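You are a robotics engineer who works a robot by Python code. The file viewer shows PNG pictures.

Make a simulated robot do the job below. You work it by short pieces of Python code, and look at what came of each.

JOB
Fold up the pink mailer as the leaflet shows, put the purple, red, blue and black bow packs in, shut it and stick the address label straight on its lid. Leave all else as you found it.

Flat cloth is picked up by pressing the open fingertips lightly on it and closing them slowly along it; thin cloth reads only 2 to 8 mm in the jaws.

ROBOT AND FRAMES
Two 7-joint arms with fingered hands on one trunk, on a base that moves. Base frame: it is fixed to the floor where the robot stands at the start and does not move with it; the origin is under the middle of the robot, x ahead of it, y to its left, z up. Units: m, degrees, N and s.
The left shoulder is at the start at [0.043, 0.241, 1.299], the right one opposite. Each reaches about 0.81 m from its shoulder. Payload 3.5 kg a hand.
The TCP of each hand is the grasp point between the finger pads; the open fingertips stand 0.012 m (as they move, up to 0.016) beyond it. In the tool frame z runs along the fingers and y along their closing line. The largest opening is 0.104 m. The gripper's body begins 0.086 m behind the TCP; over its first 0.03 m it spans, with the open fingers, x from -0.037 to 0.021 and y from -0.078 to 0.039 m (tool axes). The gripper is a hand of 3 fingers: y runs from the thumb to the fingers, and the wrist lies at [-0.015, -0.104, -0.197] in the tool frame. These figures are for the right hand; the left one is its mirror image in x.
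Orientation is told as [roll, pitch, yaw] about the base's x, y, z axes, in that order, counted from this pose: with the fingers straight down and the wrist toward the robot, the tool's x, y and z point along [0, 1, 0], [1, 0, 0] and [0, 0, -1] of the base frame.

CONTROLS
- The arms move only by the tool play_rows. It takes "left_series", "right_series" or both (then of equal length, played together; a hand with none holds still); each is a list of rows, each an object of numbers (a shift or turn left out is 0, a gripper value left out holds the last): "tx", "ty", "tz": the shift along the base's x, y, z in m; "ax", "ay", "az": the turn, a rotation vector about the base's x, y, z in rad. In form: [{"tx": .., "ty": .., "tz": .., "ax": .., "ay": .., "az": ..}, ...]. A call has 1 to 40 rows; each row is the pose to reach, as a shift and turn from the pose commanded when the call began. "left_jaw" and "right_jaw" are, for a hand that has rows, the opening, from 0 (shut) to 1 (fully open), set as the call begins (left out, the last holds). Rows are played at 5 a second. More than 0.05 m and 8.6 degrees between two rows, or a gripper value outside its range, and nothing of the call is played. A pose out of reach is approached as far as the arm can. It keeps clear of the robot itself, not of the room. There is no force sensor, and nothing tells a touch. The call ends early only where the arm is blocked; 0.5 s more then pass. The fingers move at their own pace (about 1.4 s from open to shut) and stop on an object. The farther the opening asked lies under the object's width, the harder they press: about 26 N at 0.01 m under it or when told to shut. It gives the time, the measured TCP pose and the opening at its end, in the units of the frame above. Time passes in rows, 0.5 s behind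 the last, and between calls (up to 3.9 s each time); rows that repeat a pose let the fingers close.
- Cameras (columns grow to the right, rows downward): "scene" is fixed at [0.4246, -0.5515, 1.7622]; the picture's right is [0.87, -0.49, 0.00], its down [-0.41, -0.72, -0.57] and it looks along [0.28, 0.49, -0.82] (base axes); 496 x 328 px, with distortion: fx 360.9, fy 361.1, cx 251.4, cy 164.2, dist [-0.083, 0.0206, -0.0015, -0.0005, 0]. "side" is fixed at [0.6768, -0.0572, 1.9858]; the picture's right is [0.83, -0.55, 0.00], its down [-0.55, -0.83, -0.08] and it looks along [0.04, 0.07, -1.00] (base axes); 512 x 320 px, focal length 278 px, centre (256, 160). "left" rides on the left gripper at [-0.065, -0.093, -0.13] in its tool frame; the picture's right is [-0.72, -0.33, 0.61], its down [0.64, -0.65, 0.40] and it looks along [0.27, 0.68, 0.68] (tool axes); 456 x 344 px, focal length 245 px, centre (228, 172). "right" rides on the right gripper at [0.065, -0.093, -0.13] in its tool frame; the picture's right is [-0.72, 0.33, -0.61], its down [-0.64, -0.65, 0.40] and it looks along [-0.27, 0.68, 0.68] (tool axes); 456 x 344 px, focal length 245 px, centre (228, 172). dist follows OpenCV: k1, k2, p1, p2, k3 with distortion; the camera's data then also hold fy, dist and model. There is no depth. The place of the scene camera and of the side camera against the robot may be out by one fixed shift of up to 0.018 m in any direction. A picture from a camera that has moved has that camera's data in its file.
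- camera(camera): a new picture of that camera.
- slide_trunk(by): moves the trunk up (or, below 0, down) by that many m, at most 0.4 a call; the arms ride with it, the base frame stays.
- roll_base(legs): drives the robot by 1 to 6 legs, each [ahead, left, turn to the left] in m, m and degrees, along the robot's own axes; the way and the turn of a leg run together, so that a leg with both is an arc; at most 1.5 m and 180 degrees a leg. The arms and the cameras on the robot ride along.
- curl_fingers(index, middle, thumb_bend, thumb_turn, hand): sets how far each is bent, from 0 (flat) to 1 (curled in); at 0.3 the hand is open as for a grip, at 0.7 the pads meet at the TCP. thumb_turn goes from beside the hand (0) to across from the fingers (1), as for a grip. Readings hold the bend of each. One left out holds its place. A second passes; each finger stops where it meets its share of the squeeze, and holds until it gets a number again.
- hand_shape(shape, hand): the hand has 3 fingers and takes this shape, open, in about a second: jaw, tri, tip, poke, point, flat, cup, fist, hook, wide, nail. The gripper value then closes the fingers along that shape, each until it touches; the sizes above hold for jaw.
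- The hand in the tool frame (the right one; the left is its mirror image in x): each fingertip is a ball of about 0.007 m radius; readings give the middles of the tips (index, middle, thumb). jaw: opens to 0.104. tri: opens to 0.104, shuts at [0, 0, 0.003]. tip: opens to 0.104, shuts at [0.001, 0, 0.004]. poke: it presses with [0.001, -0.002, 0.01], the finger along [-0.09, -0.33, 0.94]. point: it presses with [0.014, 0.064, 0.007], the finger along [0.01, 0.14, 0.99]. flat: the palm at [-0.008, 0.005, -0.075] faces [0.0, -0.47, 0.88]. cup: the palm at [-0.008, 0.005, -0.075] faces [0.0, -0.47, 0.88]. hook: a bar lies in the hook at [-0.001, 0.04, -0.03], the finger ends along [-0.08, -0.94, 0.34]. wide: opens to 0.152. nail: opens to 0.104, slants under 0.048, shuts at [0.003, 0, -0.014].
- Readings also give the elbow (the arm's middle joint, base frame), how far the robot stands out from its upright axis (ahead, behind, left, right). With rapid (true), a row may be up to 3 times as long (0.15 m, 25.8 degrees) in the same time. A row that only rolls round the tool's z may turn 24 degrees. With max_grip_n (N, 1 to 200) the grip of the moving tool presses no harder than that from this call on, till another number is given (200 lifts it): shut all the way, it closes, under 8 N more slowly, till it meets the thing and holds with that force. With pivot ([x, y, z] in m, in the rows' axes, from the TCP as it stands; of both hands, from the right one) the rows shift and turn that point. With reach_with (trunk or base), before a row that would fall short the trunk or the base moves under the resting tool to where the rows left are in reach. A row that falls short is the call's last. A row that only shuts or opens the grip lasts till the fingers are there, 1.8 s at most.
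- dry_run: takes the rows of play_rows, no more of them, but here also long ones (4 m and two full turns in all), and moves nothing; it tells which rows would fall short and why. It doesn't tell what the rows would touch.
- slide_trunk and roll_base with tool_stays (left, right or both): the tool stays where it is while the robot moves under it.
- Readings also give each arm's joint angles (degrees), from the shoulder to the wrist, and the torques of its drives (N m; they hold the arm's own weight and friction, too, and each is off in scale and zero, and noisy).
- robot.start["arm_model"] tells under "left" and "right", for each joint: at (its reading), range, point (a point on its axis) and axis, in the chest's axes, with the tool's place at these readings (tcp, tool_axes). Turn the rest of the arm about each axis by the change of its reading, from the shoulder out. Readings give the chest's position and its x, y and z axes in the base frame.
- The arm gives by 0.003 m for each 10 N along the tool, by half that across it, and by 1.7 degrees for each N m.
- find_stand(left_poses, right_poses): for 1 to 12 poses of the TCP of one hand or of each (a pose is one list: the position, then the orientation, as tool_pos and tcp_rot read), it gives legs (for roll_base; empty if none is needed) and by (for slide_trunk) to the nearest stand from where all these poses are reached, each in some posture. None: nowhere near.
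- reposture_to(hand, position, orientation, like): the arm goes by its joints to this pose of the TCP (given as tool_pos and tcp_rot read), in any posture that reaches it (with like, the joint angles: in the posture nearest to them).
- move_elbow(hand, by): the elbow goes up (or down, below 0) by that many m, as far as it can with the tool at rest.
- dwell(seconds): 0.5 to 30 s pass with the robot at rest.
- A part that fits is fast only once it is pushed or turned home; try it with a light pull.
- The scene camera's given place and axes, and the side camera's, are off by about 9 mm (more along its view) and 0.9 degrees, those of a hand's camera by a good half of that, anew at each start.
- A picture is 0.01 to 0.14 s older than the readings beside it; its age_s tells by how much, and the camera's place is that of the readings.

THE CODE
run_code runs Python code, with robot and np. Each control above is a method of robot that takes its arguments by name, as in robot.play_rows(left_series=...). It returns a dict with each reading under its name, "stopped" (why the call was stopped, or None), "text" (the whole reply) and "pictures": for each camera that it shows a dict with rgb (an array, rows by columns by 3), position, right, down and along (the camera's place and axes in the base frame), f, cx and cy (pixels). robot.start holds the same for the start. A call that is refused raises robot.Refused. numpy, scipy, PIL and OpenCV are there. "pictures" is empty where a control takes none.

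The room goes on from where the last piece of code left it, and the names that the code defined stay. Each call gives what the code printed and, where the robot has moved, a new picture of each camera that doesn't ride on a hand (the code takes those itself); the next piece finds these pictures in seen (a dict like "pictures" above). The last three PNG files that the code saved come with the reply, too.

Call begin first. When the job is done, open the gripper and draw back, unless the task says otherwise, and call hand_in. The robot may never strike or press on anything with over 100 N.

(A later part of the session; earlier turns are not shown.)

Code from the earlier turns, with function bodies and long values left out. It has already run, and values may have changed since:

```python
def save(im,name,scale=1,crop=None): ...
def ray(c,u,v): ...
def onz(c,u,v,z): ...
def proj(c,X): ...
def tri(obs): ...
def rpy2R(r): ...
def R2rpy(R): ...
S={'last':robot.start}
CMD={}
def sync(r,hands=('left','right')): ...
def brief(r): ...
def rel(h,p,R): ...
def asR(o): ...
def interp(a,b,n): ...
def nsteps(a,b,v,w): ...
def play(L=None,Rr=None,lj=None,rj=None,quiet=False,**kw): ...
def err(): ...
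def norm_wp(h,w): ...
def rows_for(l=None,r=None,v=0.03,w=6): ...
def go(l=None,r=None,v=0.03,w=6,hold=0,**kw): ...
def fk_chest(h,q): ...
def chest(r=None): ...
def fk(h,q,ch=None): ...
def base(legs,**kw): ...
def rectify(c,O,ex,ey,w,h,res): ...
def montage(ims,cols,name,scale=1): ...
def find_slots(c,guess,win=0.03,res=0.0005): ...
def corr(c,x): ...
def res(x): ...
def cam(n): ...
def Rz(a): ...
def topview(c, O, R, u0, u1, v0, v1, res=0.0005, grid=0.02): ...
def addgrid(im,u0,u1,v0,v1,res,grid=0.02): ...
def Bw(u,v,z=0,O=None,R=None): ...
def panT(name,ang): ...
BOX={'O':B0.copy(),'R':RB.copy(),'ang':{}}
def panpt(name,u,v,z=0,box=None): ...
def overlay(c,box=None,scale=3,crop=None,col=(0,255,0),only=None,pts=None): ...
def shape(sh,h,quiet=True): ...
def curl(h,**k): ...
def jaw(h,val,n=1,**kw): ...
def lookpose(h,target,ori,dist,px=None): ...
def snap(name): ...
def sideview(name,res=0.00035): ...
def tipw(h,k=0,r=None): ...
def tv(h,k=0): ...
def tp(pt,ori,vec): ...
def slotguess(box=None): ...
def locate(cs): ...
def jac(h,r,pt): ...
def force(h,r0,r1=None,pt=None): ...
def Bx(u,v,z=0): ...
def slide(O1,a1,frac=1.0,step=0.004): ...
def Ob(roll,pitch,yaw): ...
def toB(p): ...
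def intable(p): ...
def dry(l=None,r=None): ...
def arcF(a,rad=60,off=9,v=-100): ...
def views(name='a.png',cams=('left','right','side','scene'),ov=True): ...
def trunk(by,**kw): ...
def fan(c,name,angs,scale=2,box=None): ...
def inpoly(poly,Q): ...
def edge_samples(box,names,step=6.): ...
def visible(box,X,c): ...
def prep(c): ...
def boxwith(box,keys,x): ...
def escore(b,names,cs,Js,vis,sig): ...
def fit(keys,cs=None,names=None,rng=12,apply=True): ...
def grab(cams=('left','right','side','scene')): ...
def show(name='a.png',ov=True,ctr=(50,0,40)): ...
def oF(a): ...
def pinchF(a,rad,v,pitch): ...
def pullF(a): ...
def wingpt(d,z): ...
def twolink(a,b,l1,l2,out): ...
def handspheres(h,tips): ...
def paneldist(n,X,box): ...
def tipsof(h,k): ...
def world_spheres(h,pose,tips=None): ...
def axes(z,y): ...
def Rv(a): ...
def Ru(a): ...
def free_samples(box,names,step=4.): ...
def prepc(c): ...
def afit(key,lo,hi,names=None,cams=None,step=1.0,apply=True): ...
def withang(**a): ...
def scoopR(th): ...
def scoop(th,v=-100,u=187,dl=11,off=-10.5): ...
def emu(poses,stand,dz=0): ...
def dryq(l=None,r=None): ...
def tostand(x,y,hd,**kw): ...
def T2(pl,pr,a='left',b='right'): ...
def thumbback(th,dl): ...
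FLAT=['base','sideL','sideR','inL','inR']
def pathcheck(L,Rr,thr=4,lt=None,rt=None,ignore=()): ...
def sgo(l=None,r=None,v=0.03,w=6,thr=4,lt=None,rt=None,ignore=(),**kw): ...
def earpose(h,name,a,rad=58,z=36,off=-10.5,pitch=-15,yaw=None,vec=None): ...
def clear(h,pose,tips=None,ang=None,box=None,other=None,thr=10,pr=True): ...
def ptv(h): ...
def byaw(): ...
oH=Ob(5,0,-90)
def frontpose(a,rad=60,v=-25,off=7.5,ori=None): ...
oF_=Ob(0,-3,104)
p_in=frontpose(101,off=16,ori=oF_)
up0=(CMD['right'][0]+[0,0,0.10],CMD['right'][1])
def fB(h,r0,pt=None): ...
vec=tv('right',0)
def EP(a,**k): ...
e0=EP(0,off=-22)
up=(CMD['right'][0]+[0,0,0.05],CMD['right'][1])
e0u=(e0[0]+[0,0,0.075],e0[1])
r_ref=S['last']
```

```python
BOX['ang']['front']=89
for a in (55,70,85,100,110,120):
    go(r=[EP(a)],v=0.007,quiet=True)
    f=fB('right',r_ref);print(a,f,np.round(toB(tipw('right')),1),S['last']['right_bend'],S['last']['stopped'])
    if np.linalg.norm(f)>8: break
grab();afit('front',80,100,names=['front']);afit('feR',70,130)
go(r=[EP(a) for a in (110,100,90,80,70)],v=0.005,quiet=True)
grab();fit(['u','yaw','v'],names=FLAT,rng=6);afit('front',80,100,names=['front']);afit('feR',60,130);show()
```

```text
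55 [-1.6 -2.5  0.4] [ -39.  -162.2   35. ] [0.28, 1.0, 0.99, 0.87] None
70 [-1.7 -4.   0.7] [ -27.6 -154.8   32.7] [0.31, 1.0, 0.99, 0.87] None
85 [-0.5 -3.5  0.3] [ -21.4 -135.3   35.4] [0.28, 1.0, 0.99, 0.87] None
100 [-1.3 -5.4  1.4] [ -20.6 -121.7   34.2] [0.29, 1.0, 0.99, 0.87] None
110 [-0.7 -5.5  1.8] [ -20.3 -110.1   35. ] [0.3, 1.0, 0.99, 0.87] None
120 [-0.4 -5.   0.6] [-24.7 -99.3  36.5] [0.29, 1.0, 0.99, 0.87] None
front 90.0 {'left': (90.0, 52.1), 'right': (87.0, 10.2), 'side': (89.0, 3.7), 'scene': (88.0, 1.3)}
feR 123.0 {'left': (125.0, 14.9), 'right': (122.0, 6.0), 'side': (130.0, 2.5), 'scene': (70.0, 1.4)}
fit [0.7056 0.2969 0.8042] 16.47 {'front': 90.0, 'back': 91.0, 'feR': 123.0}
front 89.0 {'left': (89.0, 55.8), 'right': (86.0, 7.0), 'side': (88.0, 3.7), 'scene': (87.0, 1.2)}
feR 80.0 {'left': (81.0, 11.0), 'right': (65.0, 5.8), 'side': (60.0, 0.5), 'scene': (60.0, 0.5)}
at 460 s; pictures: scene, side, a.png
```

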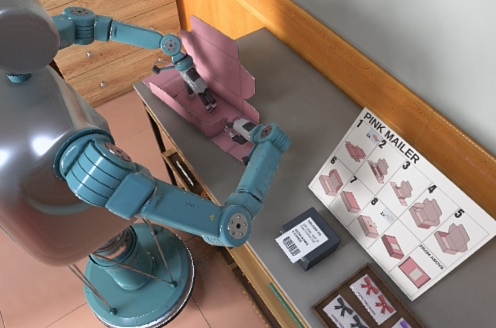

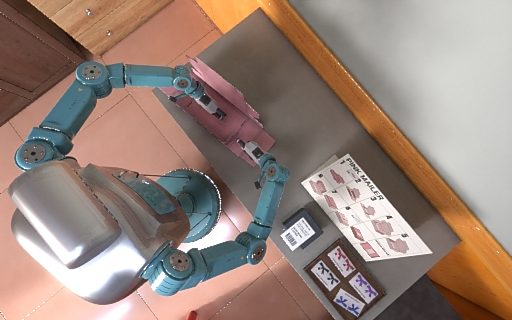

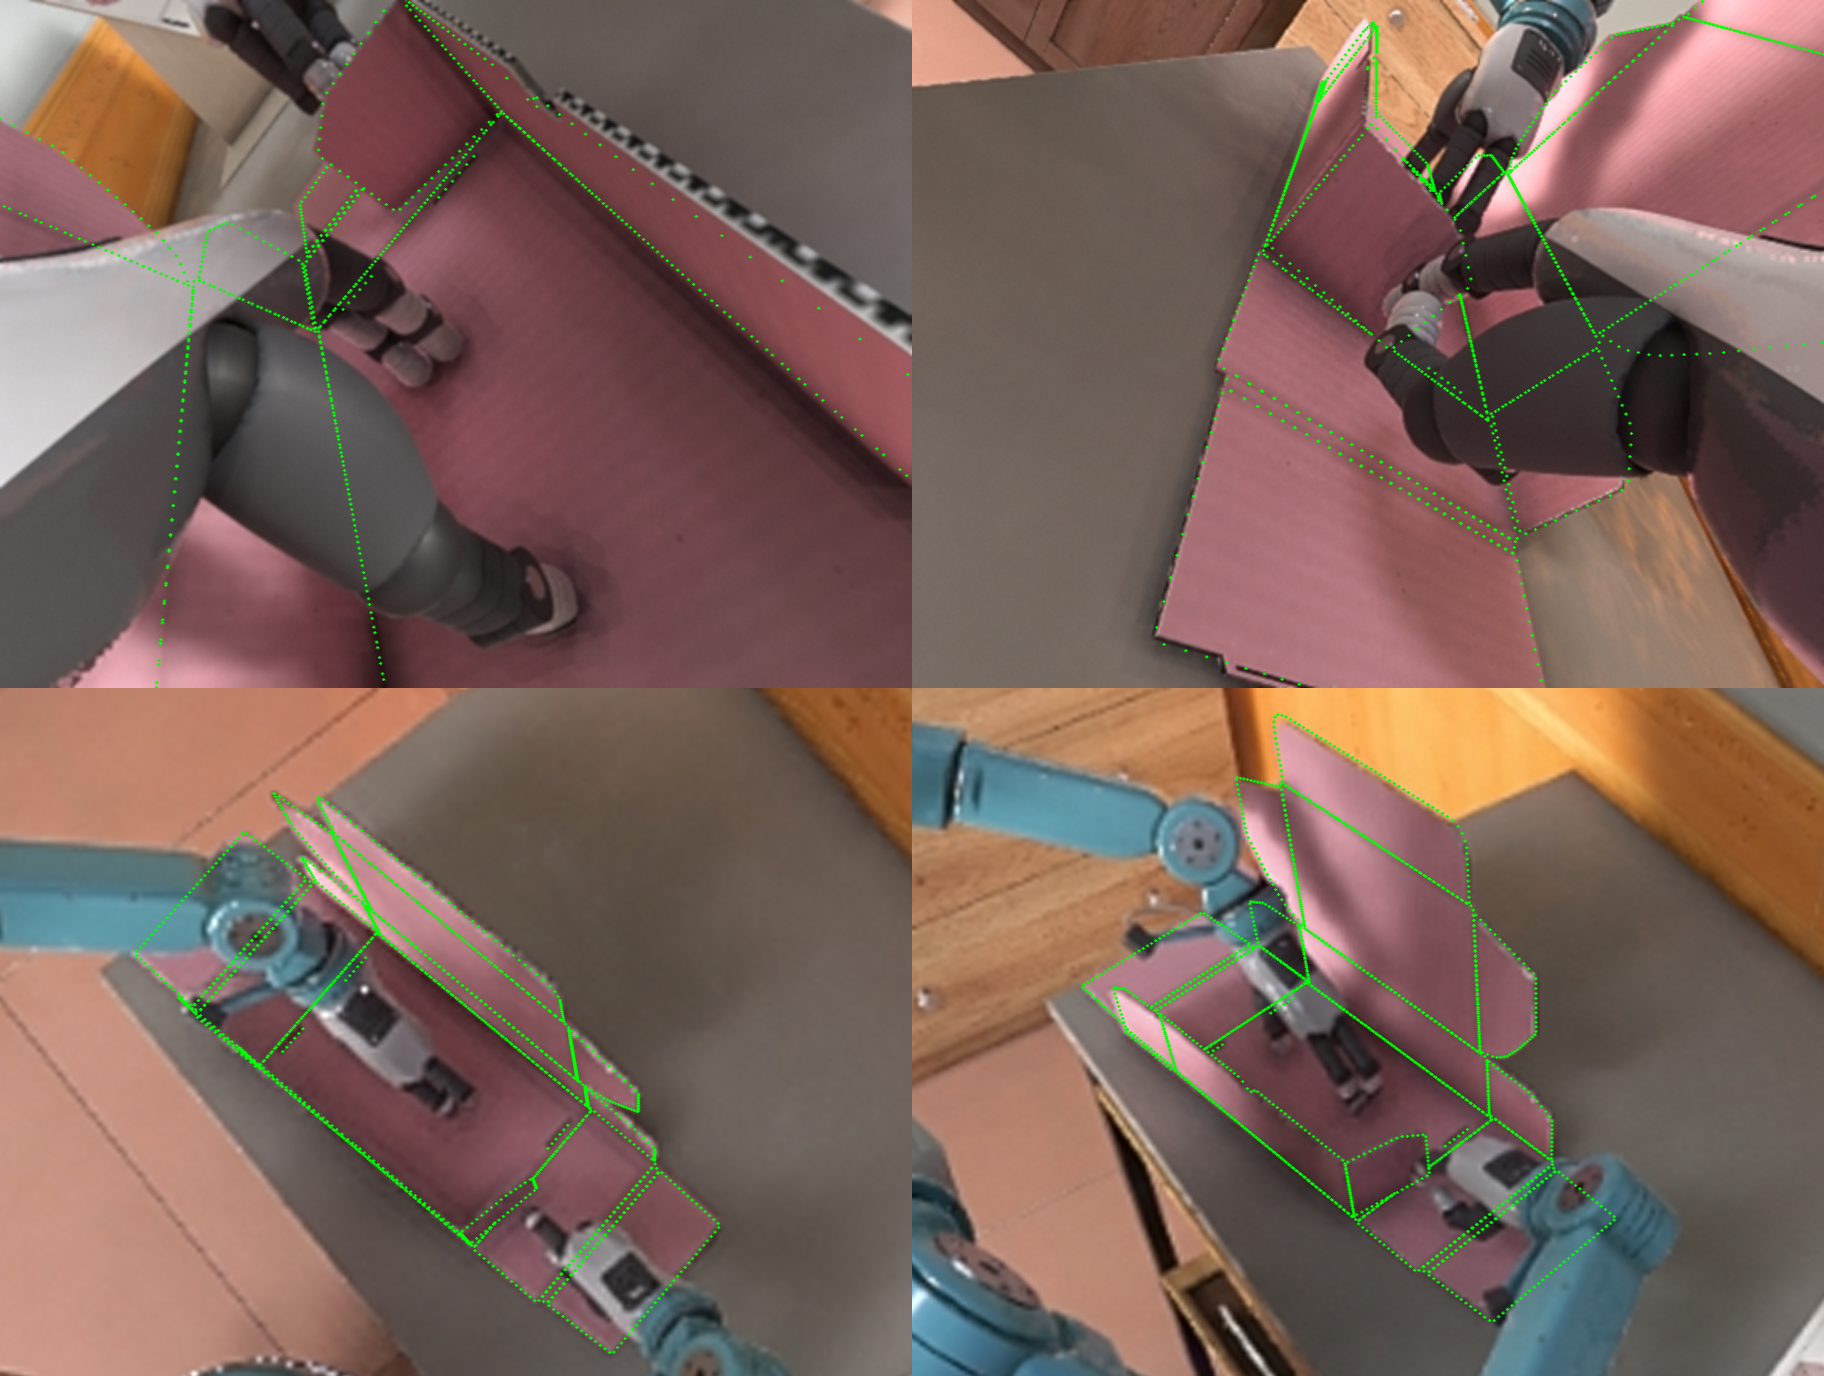

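```python
go(r=[EP(a) for a in (85,100,115,122,129)],v=0.008,quiet=True,hold=2)
grab(('left','right'));afit('feR',110,145)
go(r=[EP(a) for a in (120,110,100,90,80,72)],v=0.005,quiet=True)
grab();afit('feR',70,110,cams=['left']);afit('front',80,100,names=['front'])
# plan the back-right ear
def EB(a,**k): return earpose('right','beR',a,vec=vec,**{'z':30,'rad':60,'pitch':-25,'yaw':90,**k})
for a in (0,20,45,70,90,110,130):
    clear('right',EB(a),ang={**BOX['ang'],'beR':a},other=(CMD['left'],None),thr=15)
print(dryq(r=[EB(a) for a in (0,20,45,70,90,110,130)]))
```

```text
feR 134.0 {'left': (135.0, 9.5), 'right': (129.0, 5.0)}
feR 91.0 {'left': (91.0, 4.8)}
front 88.0 {'left': (88.0, 49.0), 'right': (85.0, 9.3), 'side': (87.0, 4.1), 'scene': (85.0, 1.6)}
   r idxT/beR:0.6 idx2/beR:0.9 idx1/beR:5.7
   r idxT/beR:0.5 idx2/beR:3.4 idx1/beR:11.5
   r idxT/beR:0.5 idx2/beR:6.0
   r idxT/beR:0.5 idx2/beR:7.6
   r idxT/beR:0.5 idx2/beR:7.8
   r idxT/beR:0.5 idx2/beR:7.2
   r idxT/beR:0.6 idx2/beR:5.8
right hand would fall short: row 1, 2, 3 (row 1: the arm is stretched; short by 0.041 m and 5.0 degrees; another posture of the arm reaches the last p
at 467 s; pictures: scene, side
```

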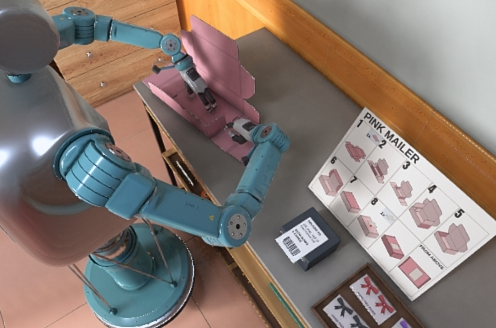

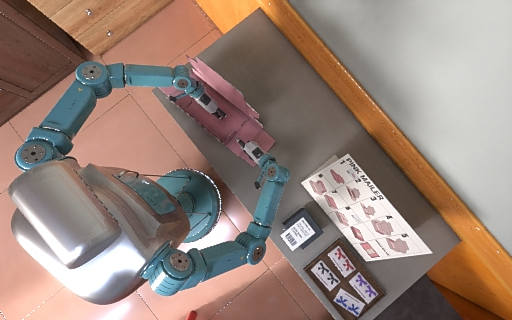

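```python
hl=(Bx(5,20,5),oH)
for st in [(0.28,0.09,17),(0.28,0.09,25),(0.28,0.12,25),(0.27,0.06,30)]:
    Rp=[EB(70),EB(45),EB(0,off=-25)]+[EB(a) for a in (0,45,90,130)]
    print(st,dryq(r=emu(Rp,st)),'|',dryq(l=emu([hl],st)))
for pit,yw in ((-25,80),(-35,80),(-35,72),(-45,70)):
    print(pit,yw)
    for a in (0,20): clear('right',EB(a,pitch=pit,yaw=yw,rad=63),ang={**BOX['ang'],'beR':a},thr=12)
    print(dryq(r=[EB(a,pitch=pit,yaw=yw,rad=63) for a in (70,45,0)]))
```

```text
(0.28, 0.09, 17) right hand would fall short: row 3, 4 (row 3: the arm is stretched; short by 0.025 m and 0.0 degrees; another posture of the arm reaches the last pose | OK
(0.28, 0.09, 25) OK | OK
(0.28, 0.12, 25) OK | OK
(0.27, 0.06, 30) OK | OK
-25 80
   r idx2/beR:-0.8 idxT/beR:0.6 idx1/beR:5.7
   r idxT/beR:0.6 idx2/beR:2.2 idx1/beR:10.4
right hand would fall short: row 3 (row 3: the arm is stretched; short by 0.021 m and 0.0 degrees; the last pose is in reach with the trunk moved by -
-35 80
   r wrist/LEAF:-4.6 idx2/beR:-1.1 idxT/beR:0.6 idx1/beR:9.0 thb1/inR:11.9
   r wrist/LEAF:-6.3 idxT/beR:0.6 idx2/beR:2.3 thb1/inR:11.5
right hand would fall short: row 3 (row 3: the arm is stretched; short by 0.047 m and 0.0 degrees; the last pose is in reach with the trunk moved by -
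-35 72
   r idx2/beR:-2.8 wrist/LEAF:0.1 idxT/beR:0.7 idx1/beR:7.6 thb1/inR:11.9
   r idxT/beR:0.6 idx2/beR:1.2 wrist/LEAF:8.5 idx1/beR:11.4 thb1/inR:11.5
right hand would fall short: row 3 (row 3: the arm is stretched; short by 0.013 m and 0.0 degrees; the last pose is in reach with the trunk moved by -
-45 70
   r wrist/LEAF:-12.3 cam/TABLE:-4.2 idx2/beR:-3.5 idxT/beR:0.7 thb1/inR:2.0 thbT/inR:3.5 thb0/inR:4.0 thb1/TABLE:5.0 thbT/TABLE:6.5
   r wrist/LEAF:-6.4 cam/TABLE:-4.6 idxT/beR:0.6 idx2/beR:0.8 thb1/inR:1.6 thbT/inR:3.1 thb0/inR:3.7 thb1/TABLE:4.6 thbT/TABLE:6.1
right hand would fall short: row 3 (row 3: the arm is stretched; short by 0.034 m and 0.0 degrees; the last pose is in reach with the trunk moved by -
at 467 s; pictures: scene, side
```

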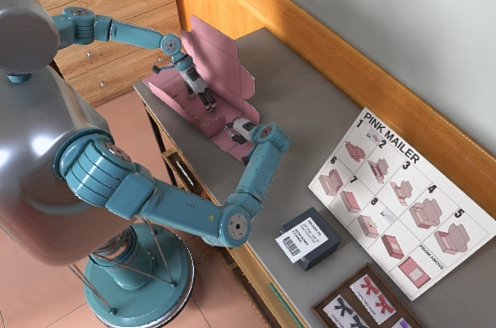

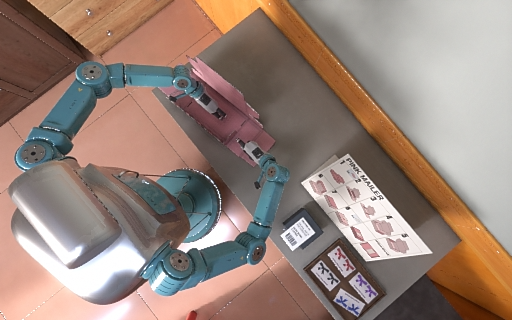

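```python
go(l=[(Bx(5,20,26),oH)],r=[(EP(65)[0]+[0,0,0.02],EP(65)[1])],v=0.008,quiet=True)
tostand(0.275,0.11,25,tool_stays='both')
print(S['last']['stands out'])
grab();fit(['u','yaw','v'],names=FLAT,rng=6);afit('back',80,105,names=['lid','tuck','wingL','wingR'])
def EB(a,**k): return earpose('right','beR',a,vec=vec,**{'z':30,'rad':61,'pitch':-18,'yaw':88,**k})
for a in (0,20,45,90,130):
    clear('right',EB(a),ang={**BOX['ang'],'beR':a},other=(CMD['left'],None),thr=25)
b0=EB(0,off=-20);b1=EB(0,off=-20,rad=97);b2=EB(0,off=30,rad=97)
for b in (b0,b1,b2): clear('right',b,thr=30)
print(dryq(r=[b2,b1,b0]+[EB(a) for a in (0,20,45,70,90,110,130)]))
show()
```

```text
t=470.5 stopped=None
 left: [0.7032 0.3189 0.8315] [5.3, -0.1, -72.6] gap 0.0818 q [77.9, 22.4, -96.0, 80.7, 99.6, -43.8, -51.7]
 right: [0.7379 0.08   0.8424] [-0.4, -15.1, 94.6] gap 0.0 q [11.6, 52.2, -18.8, 107.9, 91.5, -56.2, -56.8]
[0.2735, 0.1116, 24.9] [0.3136, 0.1302, 1.2119]
[0.542, 0.24, 0.396, 0.55]
fit [0.7059 0.2951 0.8042] 16.47 {'front': 88.0, 'back': 91.0, 'feR': 91.0}
back 91.0 {'left': (91.0, 23.6), 'right': (91.0, 20.8), 'side': (91.0, 25.8), 'scene': (92.0, 39.9)}
   r idxT/beR:0.6 idx2/beR:0.7 idx1/beR:3.8 thbT/beR:15.6 idxT/sideR:23.9
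   r idxT/beR:0.5 idx2/beR:2.9 idx1/beR:9.3 thbT/beR:19.8 idxT/sideR:22.3
   r idxT/beR:0.5 idx2/beR:5.2 idx1/beR:16.0 idxT/sideR:21.9 idxT/TABLE:24.9
   r idxT/beR:0.5 idx2/beR:7.0 idxT/feR:16.9 idx2/feR:20.2 idxT/sideR:21.5 idx1/beR:21.7 idxT/base:22.2 idxT/TABLE:24.5
   r idxT/beR:0.6 idx2/beR:5.2 idx1/beR:15.7 thbT/feR:16.8 palm/wingR:18.2 mid1/beR:18.4 mid2/beR:19.4 idxT/base:21.6 mid1/wingR:22.0
   r idxT/beR:10.1 idx2/beR:10.2 idx1/beR:11.8 thbT/beR:18.2 idxT/TABLE:25.9 idxT/sideR:27.8
   r wrist/LEAF:-0.9 idxT/beR:20.6 idxT/TABLE:25.9 idx2/beR:26.1
   r wrist/LEAF:1.5 idxT/inR:22.0 idxT/stripR:24.7 idxT/TABLE:25.0 idxT/sideR:28.1 thb1/inR:28.4 idx2/inR:29.7 thbT/inR:29.9 idxT/beR:30.0
OK
at 470 s; pictures: scene, side, a.png
```

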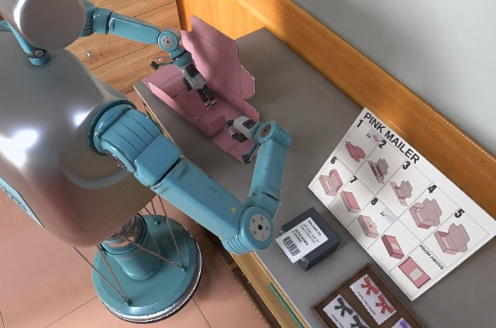

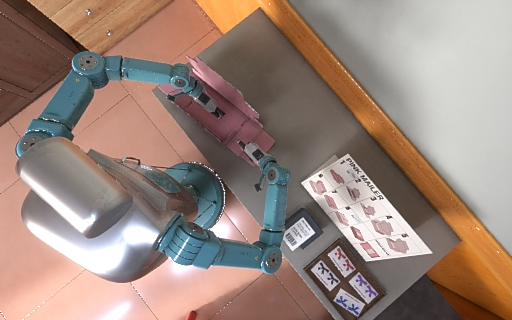

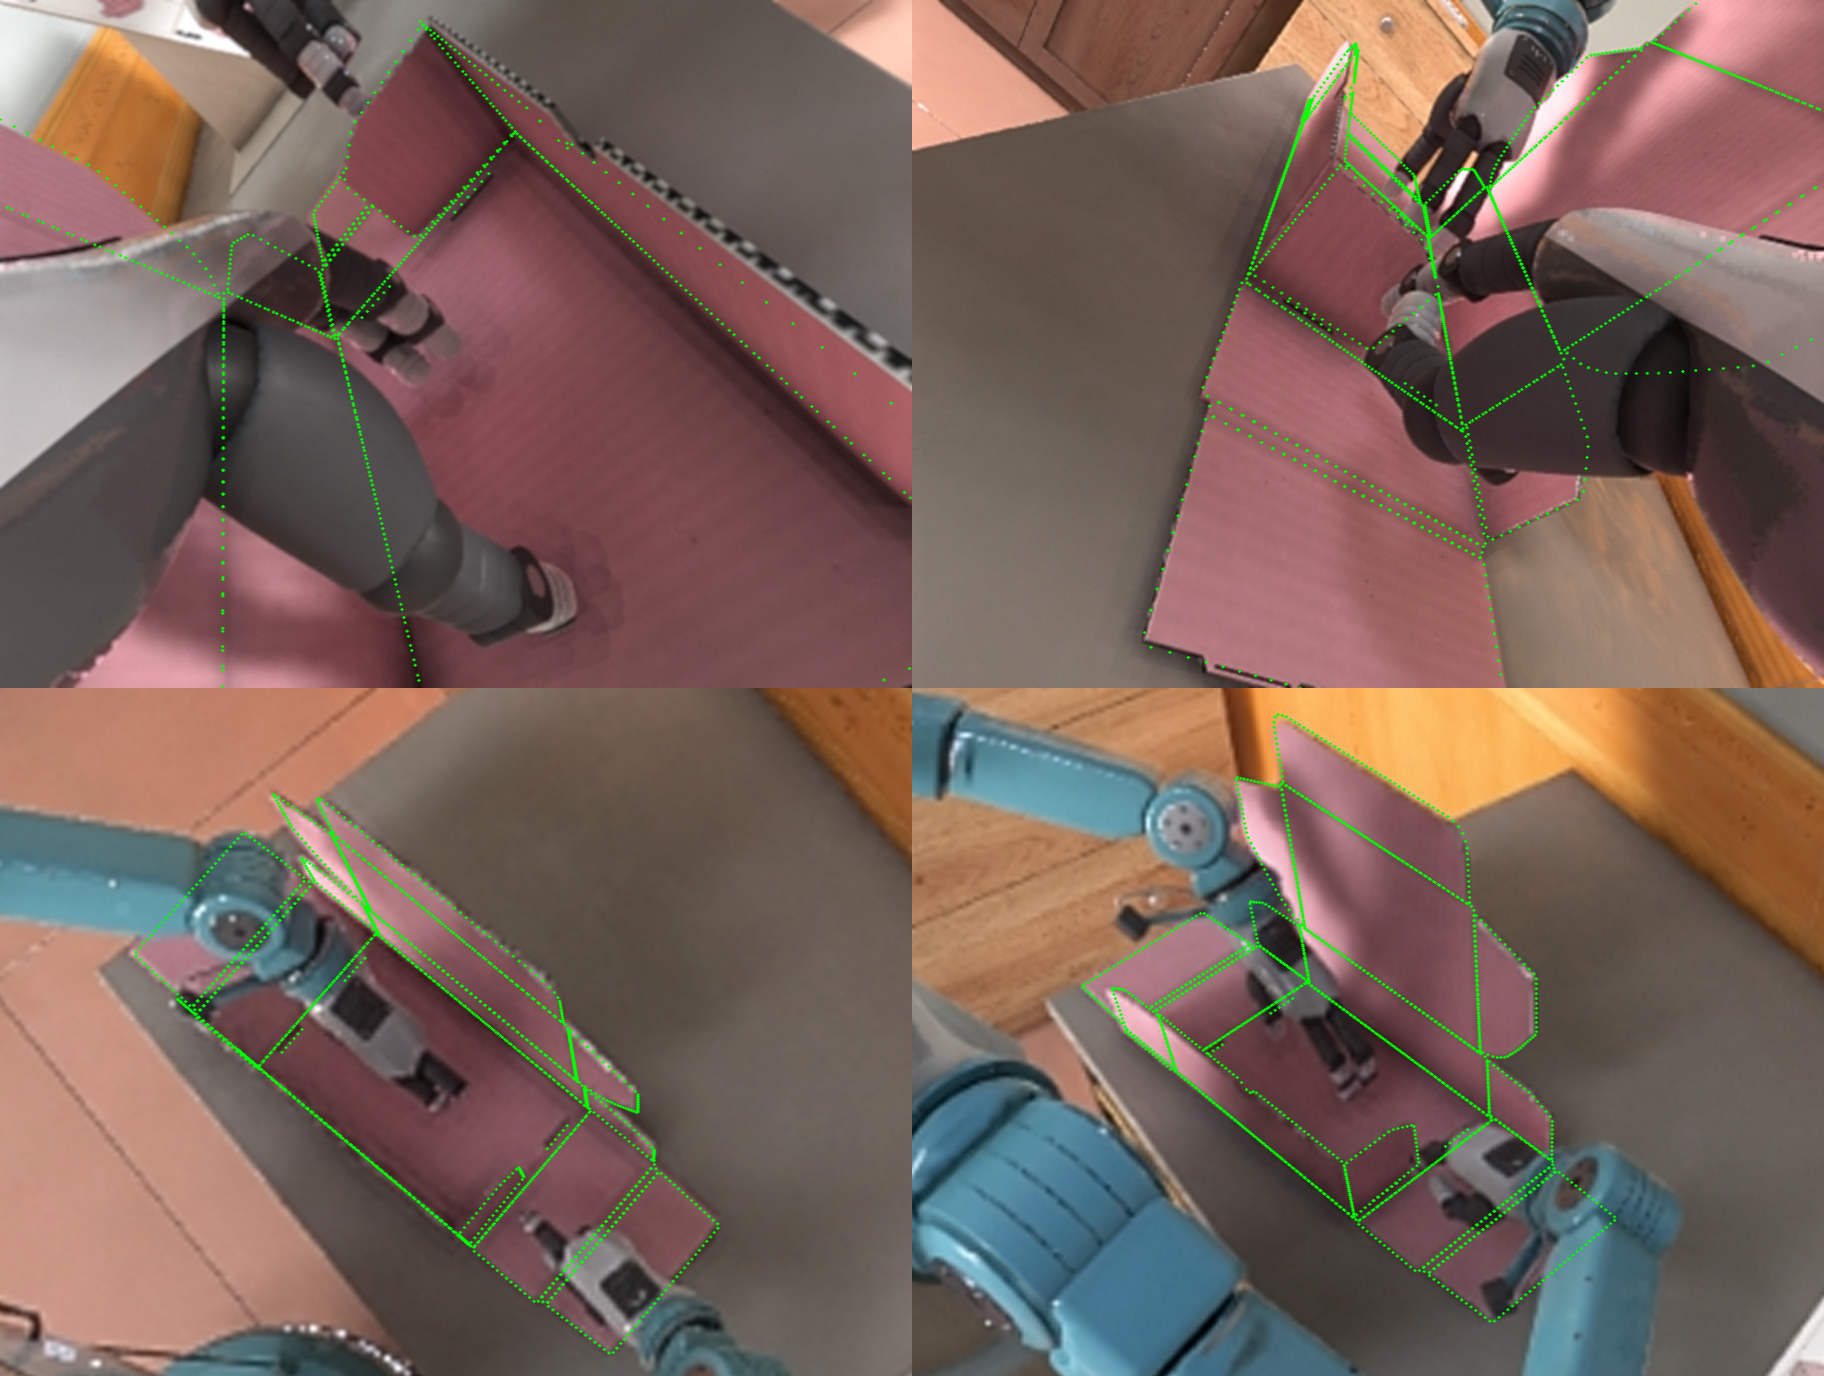

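```python
def EB(a,**k): return earpose('right','beR',a,vec=vec,**{'z':30,'rad':61,'pitch':-3,'yaw':86,**k})
for a in (0,20,45,90,130):
    clear('right',EB(a),ang={**BOX['ang'],'beR':a},other=(CMD['left'],None),thr=40)
b0=EB(0,off=-19);b1=EB(0,off=-19,rad=93);b2=EB(0,off=30,rad=93)
for b in (b0,b1,b2): clear('right',b,thr=45)
go(l=[(Bx(0,20,12),oH),(Bx(0,20,-2),oH)],v=0.004,quiet=True)
sgo(r=[b2,b1,b0],v=0.015,thr=5)
r_ref=S['last'];brief(r_ref)
for a in (0,15,30,45):
    go(r=[EB(a)],v=0.006,quiet=True)
    print(a,fB('right',r_ref),np.round(toB(tipw('right')),1),S['last']['stopped'])
grab();fit(['u','yaw','v'],names=FLAT,rng=8);afit('back',80,115,names=['lid','tuck','wingL','wingR']);afit('beR',0,60);show()
```

```text
r idx2/beR:0.6 idxT/beR:0.6 idx1/beR:1.7 thbT/beR:9.7 idxT/sideR:23.8 idxT/TABLE:25.7 thb1/beR:29.0 idxT/stripR:29.1 mid1/beR:30.3
   r idxT/beR:0.6 idx2/beR:2.1 idx1/beR:6.1 thbT/beR:14.0 idxT/sideR:22.3 idxT/TABLE:25.3 idxT/stripR:26.5 idxT/inR:30.3 idx2/sideR:31.5
   r idxT/beR:0.5 idx2/beR:3.6 idx1/beR:10.7 thbT/beR:20.8 idxT/sideR:21.9 idxT/TABLE:24.9 idx2/sideR:31.1 idxT/stripR:32.2 palm/wingR:32.6
   r idxT/beR:0.6 idx2/beR:4.7 idx1/beR:14.1 idxT/feR:16.9 idx2/feR:19.0 idxT/sideR:21.4 idxT/base:22.1 idxT/TABLE:24.4 idx1/feR:25.4
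   r idxT/beR:0.7 idx2/beR:3.6 idx1/beR:10.0 mid1/beR:14.3 mid2/beR:15.6 thbT/feR:15.6 cuff/wingR:17.2 palm/wingR:17.4 thb1/feR:21.1
   r idx2/beR:9.1 idxT/beR:9.1 idx1/beR:9.6 thbT/beR:12.2 idxT/TABLE:25.8 idxT/sideR:27.3 thb1/beR:30.1 idxT/stripR:33.0 idx2/TABLE:35.0
   r idxT/beR:17.0 idx2/beR:20.3 idxT/TABLE:25.8 idx1/beR:28.9 idxT/inR:29.9 idxT/sideR:30.7 idxT/stripR:30.7 idx2/TABLE:35.0 idx2/inR:37.8
   r idxT/inR:22.0 idxT/stripR:23.3 idxT/TABLE:25.0 idxT/sideR:26.0 idxT/beR:27.8 idx2/beR:29.7 idx2/inR:31.2 idx2/stripR:33.4 idx2/TABLE:34.2
t=477.0 stopped=None
 left: [0.703  0.312  0.8132] [5.3, -0.5, -72.6] gap 0.084 q [75.3, 21.2, -95.7, 78.6, 98.8, -42.5, -53.2]
 right: [0.8773 0.0911 0.833 ] [0.2, -3.0, 102.4] gap 0.0 q [48.7, 35.9, -32.3, 63.6, 84.6, -78.6, -73.3]
0 [ 0.3  1.2 -0.7] [  89.8 -182.1   30.9] None
15 [ 0.6 -0.1  0.4] [  75.6 -183.9   34. ] None
30 [5.4 0.5 0.5] [  63.8 -180.3   31.4] None
45 [ 2.3 -0.4  0.6] [  42.2 -170.4   31. ] None
fit [0.7064 0.2961 0.8042] 16.47 {'front': 88.0, 'back': 91.0, 'feR': 91.0}
back 93.0 {'left': (93.0, 21.2), 'right': (94.0, 15.2), 'side': (93.0, 20.7), 'scene': (94.0, 37.9)}
beR 46.0 {'left': (44.0, 5.3), 'right': (46.0, 18.8), 'side': (5.0, 1.6), 'scene': (45.0, 2.0)}
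at 481 s; pictures: scene, side, a.png
```

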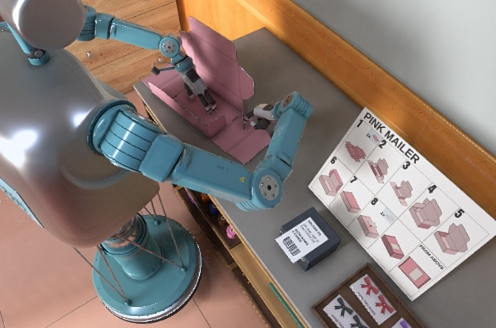

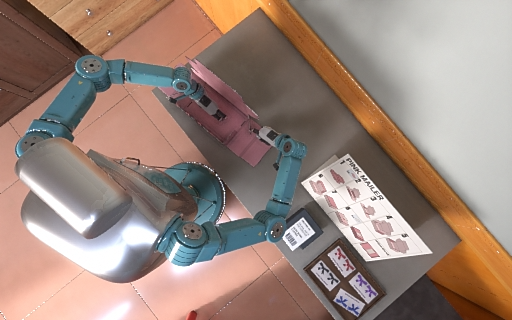

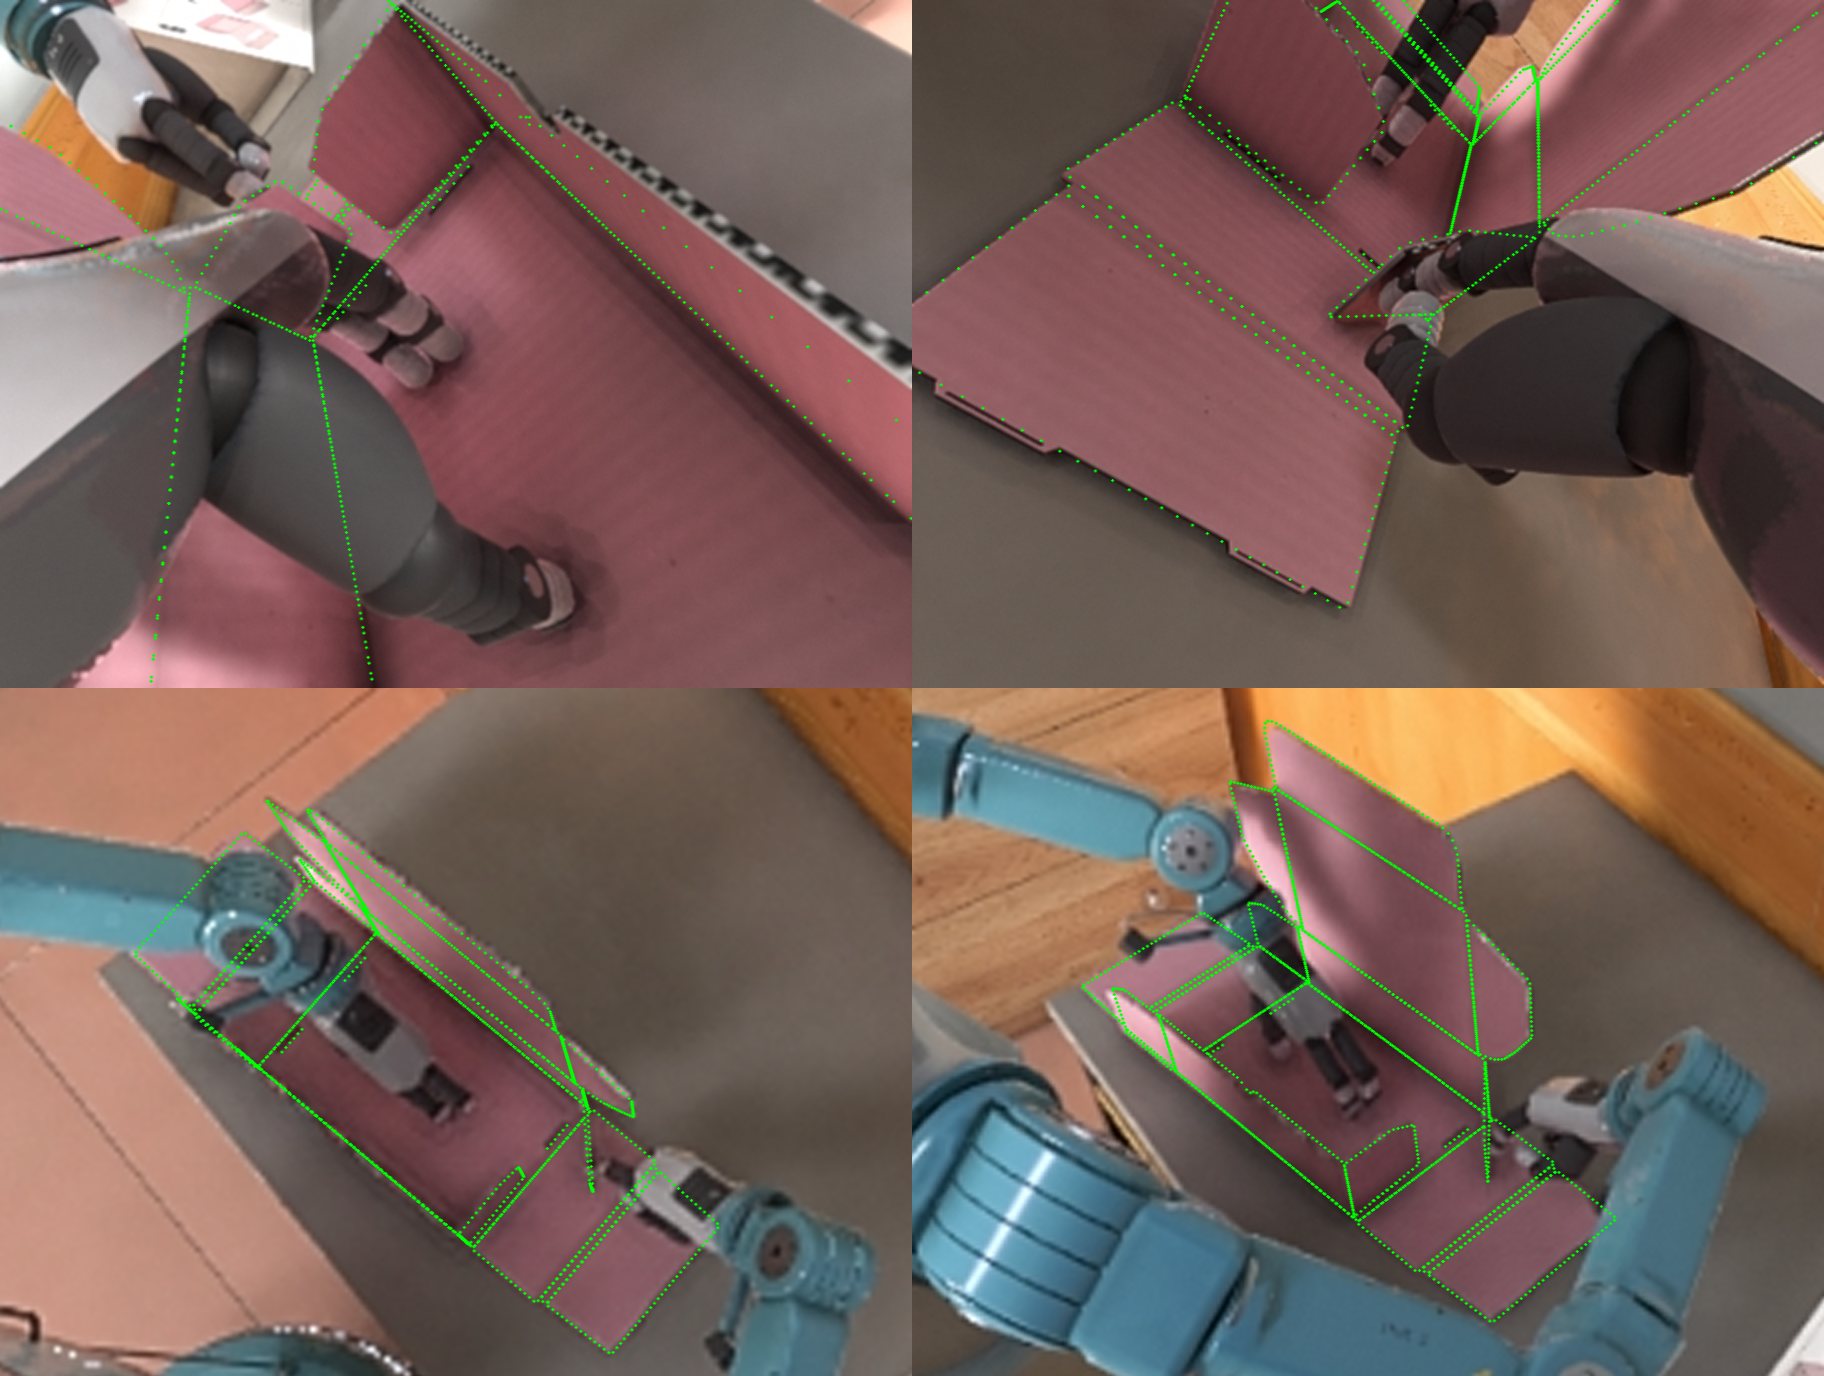

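```python
BOX['ang']['back']=92
for a in (58,70,82,94,106,118,127):
    go(r=[EB(a)],v=0.007,quiet=True)
    f=fB('right',r_ref);print(a,f,np.round(toB(tipw('right')),1),S['last']['right_bend'],S['last']['stopped'])
    if np.linalg.norm(f)>9: break
grab();afit('back',80,100,names=['lid','tuck','wingL','wingR']);afit('beR',70,140)
go(r=[EB(a) for a in (120,110,100,90,80,70)],v=0.005,quiet=True)
grab();fit(['u','yaw','v'],names=FLAT,rng=6);afit('back',80,100,names=['lid','tuck','wingL','wingR']);afit('beR',60,130);show()
```

```text
58 [-0.3 -1.6  1.3] [  32.4 -160.8   28.7] [0.29, 1.0, 0.99, 0.87] None
70 [ 0.5 -1.   1.1] [  26.2 -151.1   30.1] [0.29, 1.0, 0.99, 0.87] None
82 [-0.1 -2.4  1.8] [  17.8 -138.3   28.6] [0.29, 1.0, 0.99, 0.87] None
94 [-0.5 -2.6  2.2] [  15.2 -124.6   28.5] [0.29, 1.0, 0.99, 0.87] None
106 [-1.  -1.9  1.1] [  16.9 -115.    29.7] [0.29, 1.0, 0.99, 0.87] None
118 [-1.3 -3.   1.7] [  19.2 -100.1   29. ] [0.29, 1.0, 0.99, 0.87] None
127 [-1.6 -4.5  3.4] [ 22.4 -92.3  31. ] [0.29, 1.0, 0.99, 0.87] None
back 92.0 {'left': (91.0, 15.6), 'right': (85.0, 9.5), 'side': (91.0, 27.9), 'scene': (92.0, 36.5)}
beR 110.0 {'left': (110.0, 6.3), 'right': (135.0, 3.9), 'side': (119.0, 1.7), 'scene': (119.0, 1.2)}
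fit [0.7071 0.2965 0.8042] 16.57 {'front': 88.0, 'back': 92.0, 'feR': 91.0, 'beR': 110.0}
back 92.0 {'left': (92.0, 19.2), 'right': (86.0, 9.9), 'side': (91.0, 26.7), 'scene': (92.0, 36.5)}
beR 82.0 {'left': (110.0, 6.6), 'right': (82.0, 14.4), 'side': (74.0, 0.6), 'scene': (61.0, 0.8)}
at 491 s; pictures: scene, side, a.png
```

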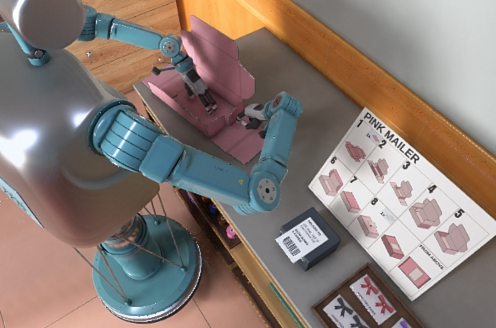

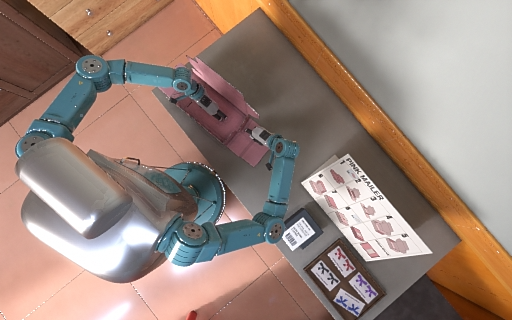

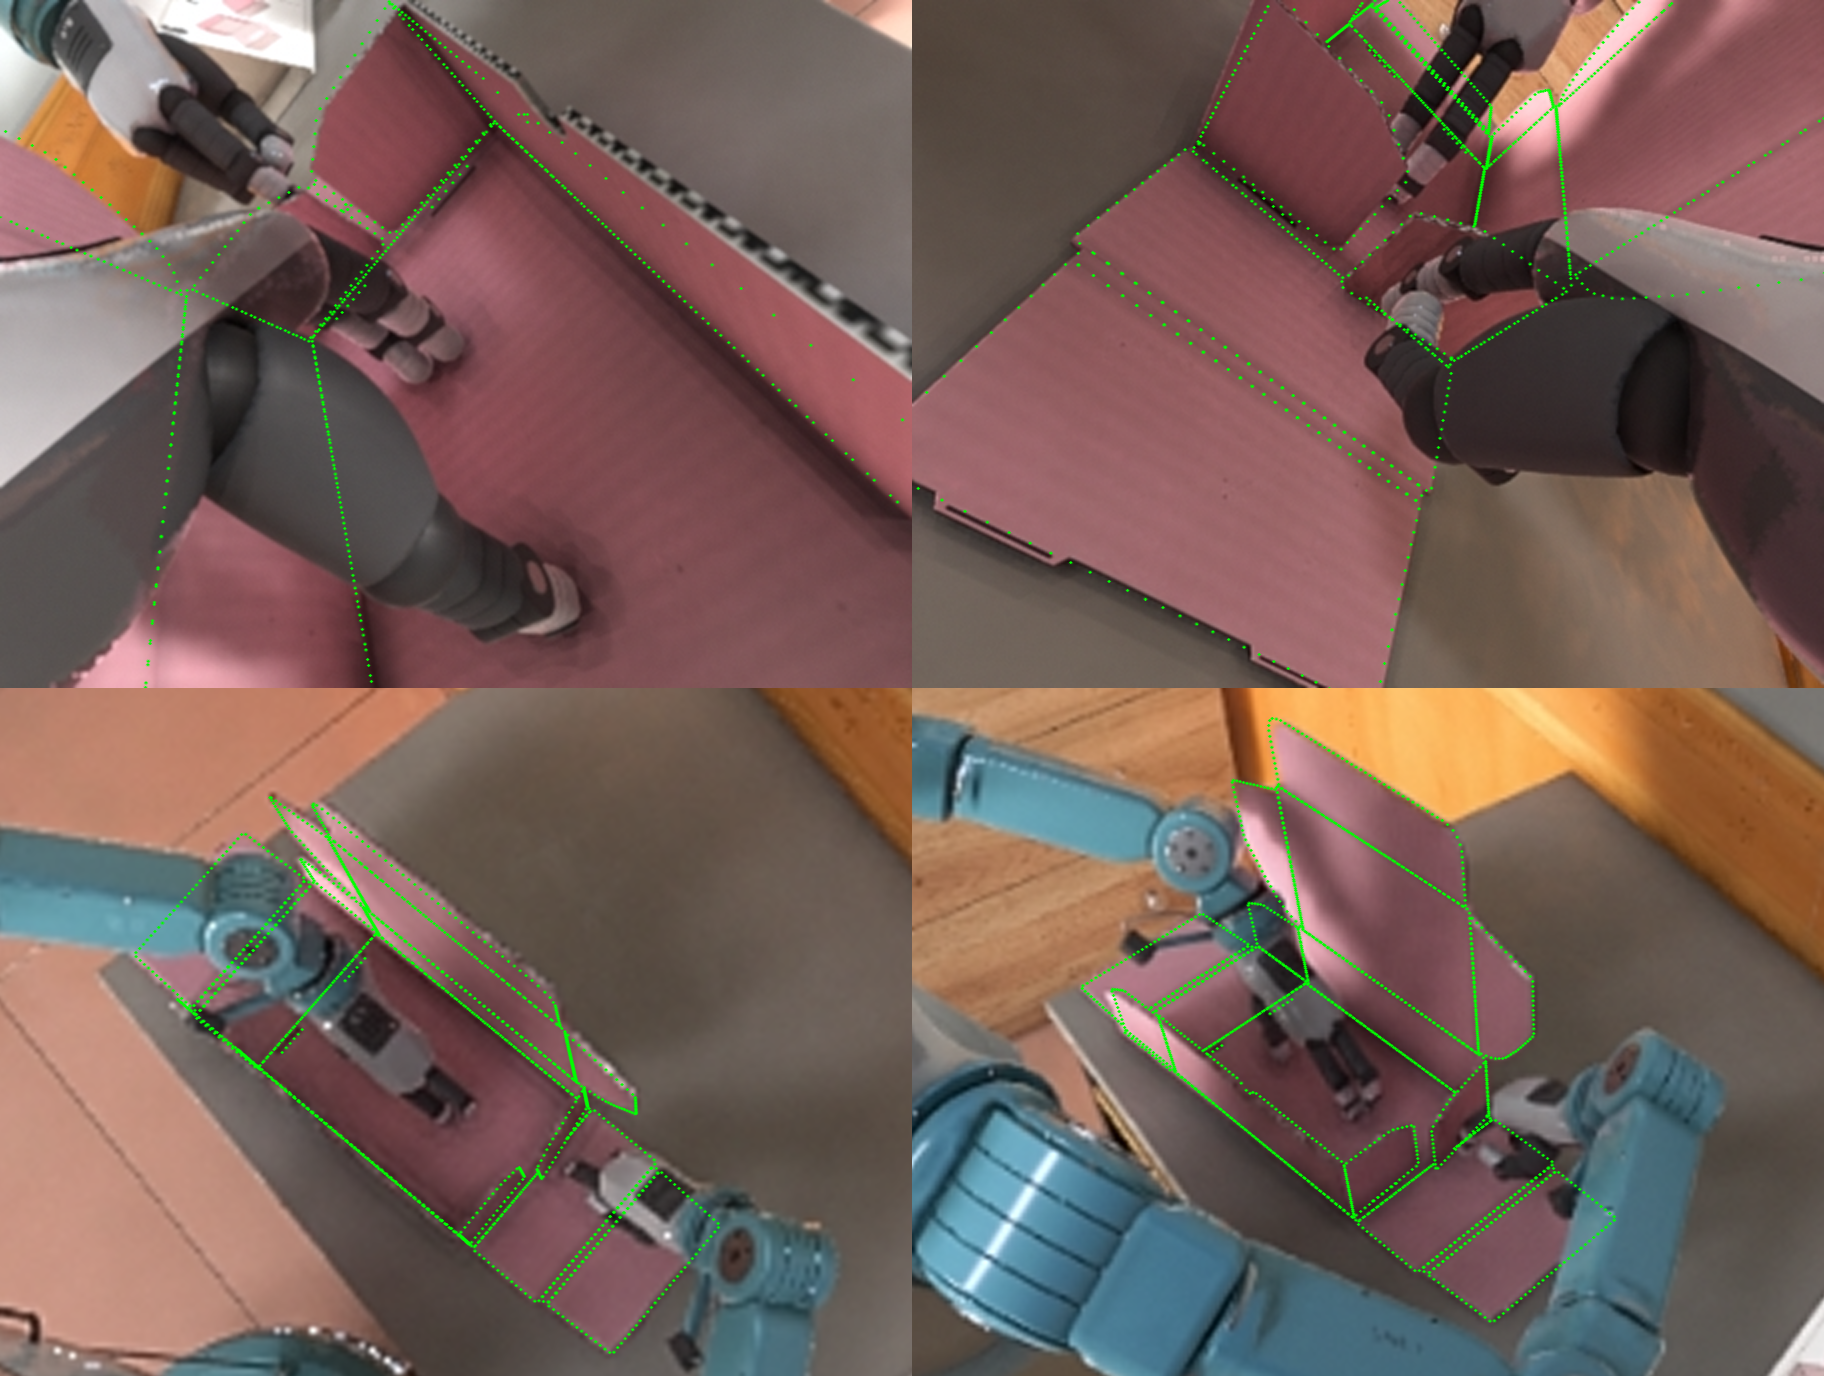

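```python
go(r=[EB(a) for a in (85,100,115,125,135)],v=0.008,quiet=True,hold=2)
print(np.round(toB(tipw('right')),1))
go(r=[EB(a) for a in (125,110,100,90,80,70)],v=0.005,quiet=True)
grab();afit('beR',70,110,cams=['right']);afit('back',80,100,names=['lid','tuck','wingL','wingR'])
# look at the right side from farther out
sgo(r=[(Bx(10,-255,70),Ob(0,0,80))],v=0.02,thr=5)
grab();fit(['u','yaw','v'],names=FLAT,rng=4);afit('beR',70,110,cams=['right']);afit('feR',70,110,cams=['right','left']);afit('front',78,100,names=['front','feR','feL']);show()
```

```text
[ 29.5 -84.   29.3]
beR 91.0 {'right': (91.0, 6.0)}
back 91.0 {'left': (91.0, 18.3), 'right': (86.0, 10.6), 'side': (91.0, 29.8), 'scene': (92.0, 36.6)}
fit [0.7061 0.2962 0.8042] 16.57 {'front': 88.0, 'back': 91.0, 'feR': 91.0, 'beR': 91.0}
beR 92.0 {'right': (92.0, 3.6)}
feR 93.0 {'right': (91.0, 5.4), 'left': (93.0, 6.9)}
front 87.0 {'left': (87.0, 69.1), 'right': (87.0, 15.5), 'side': (87.0, 8.0), 'scene': (85.0, 1.4)}
at 500 s; pictures: scene, side, a.png
```

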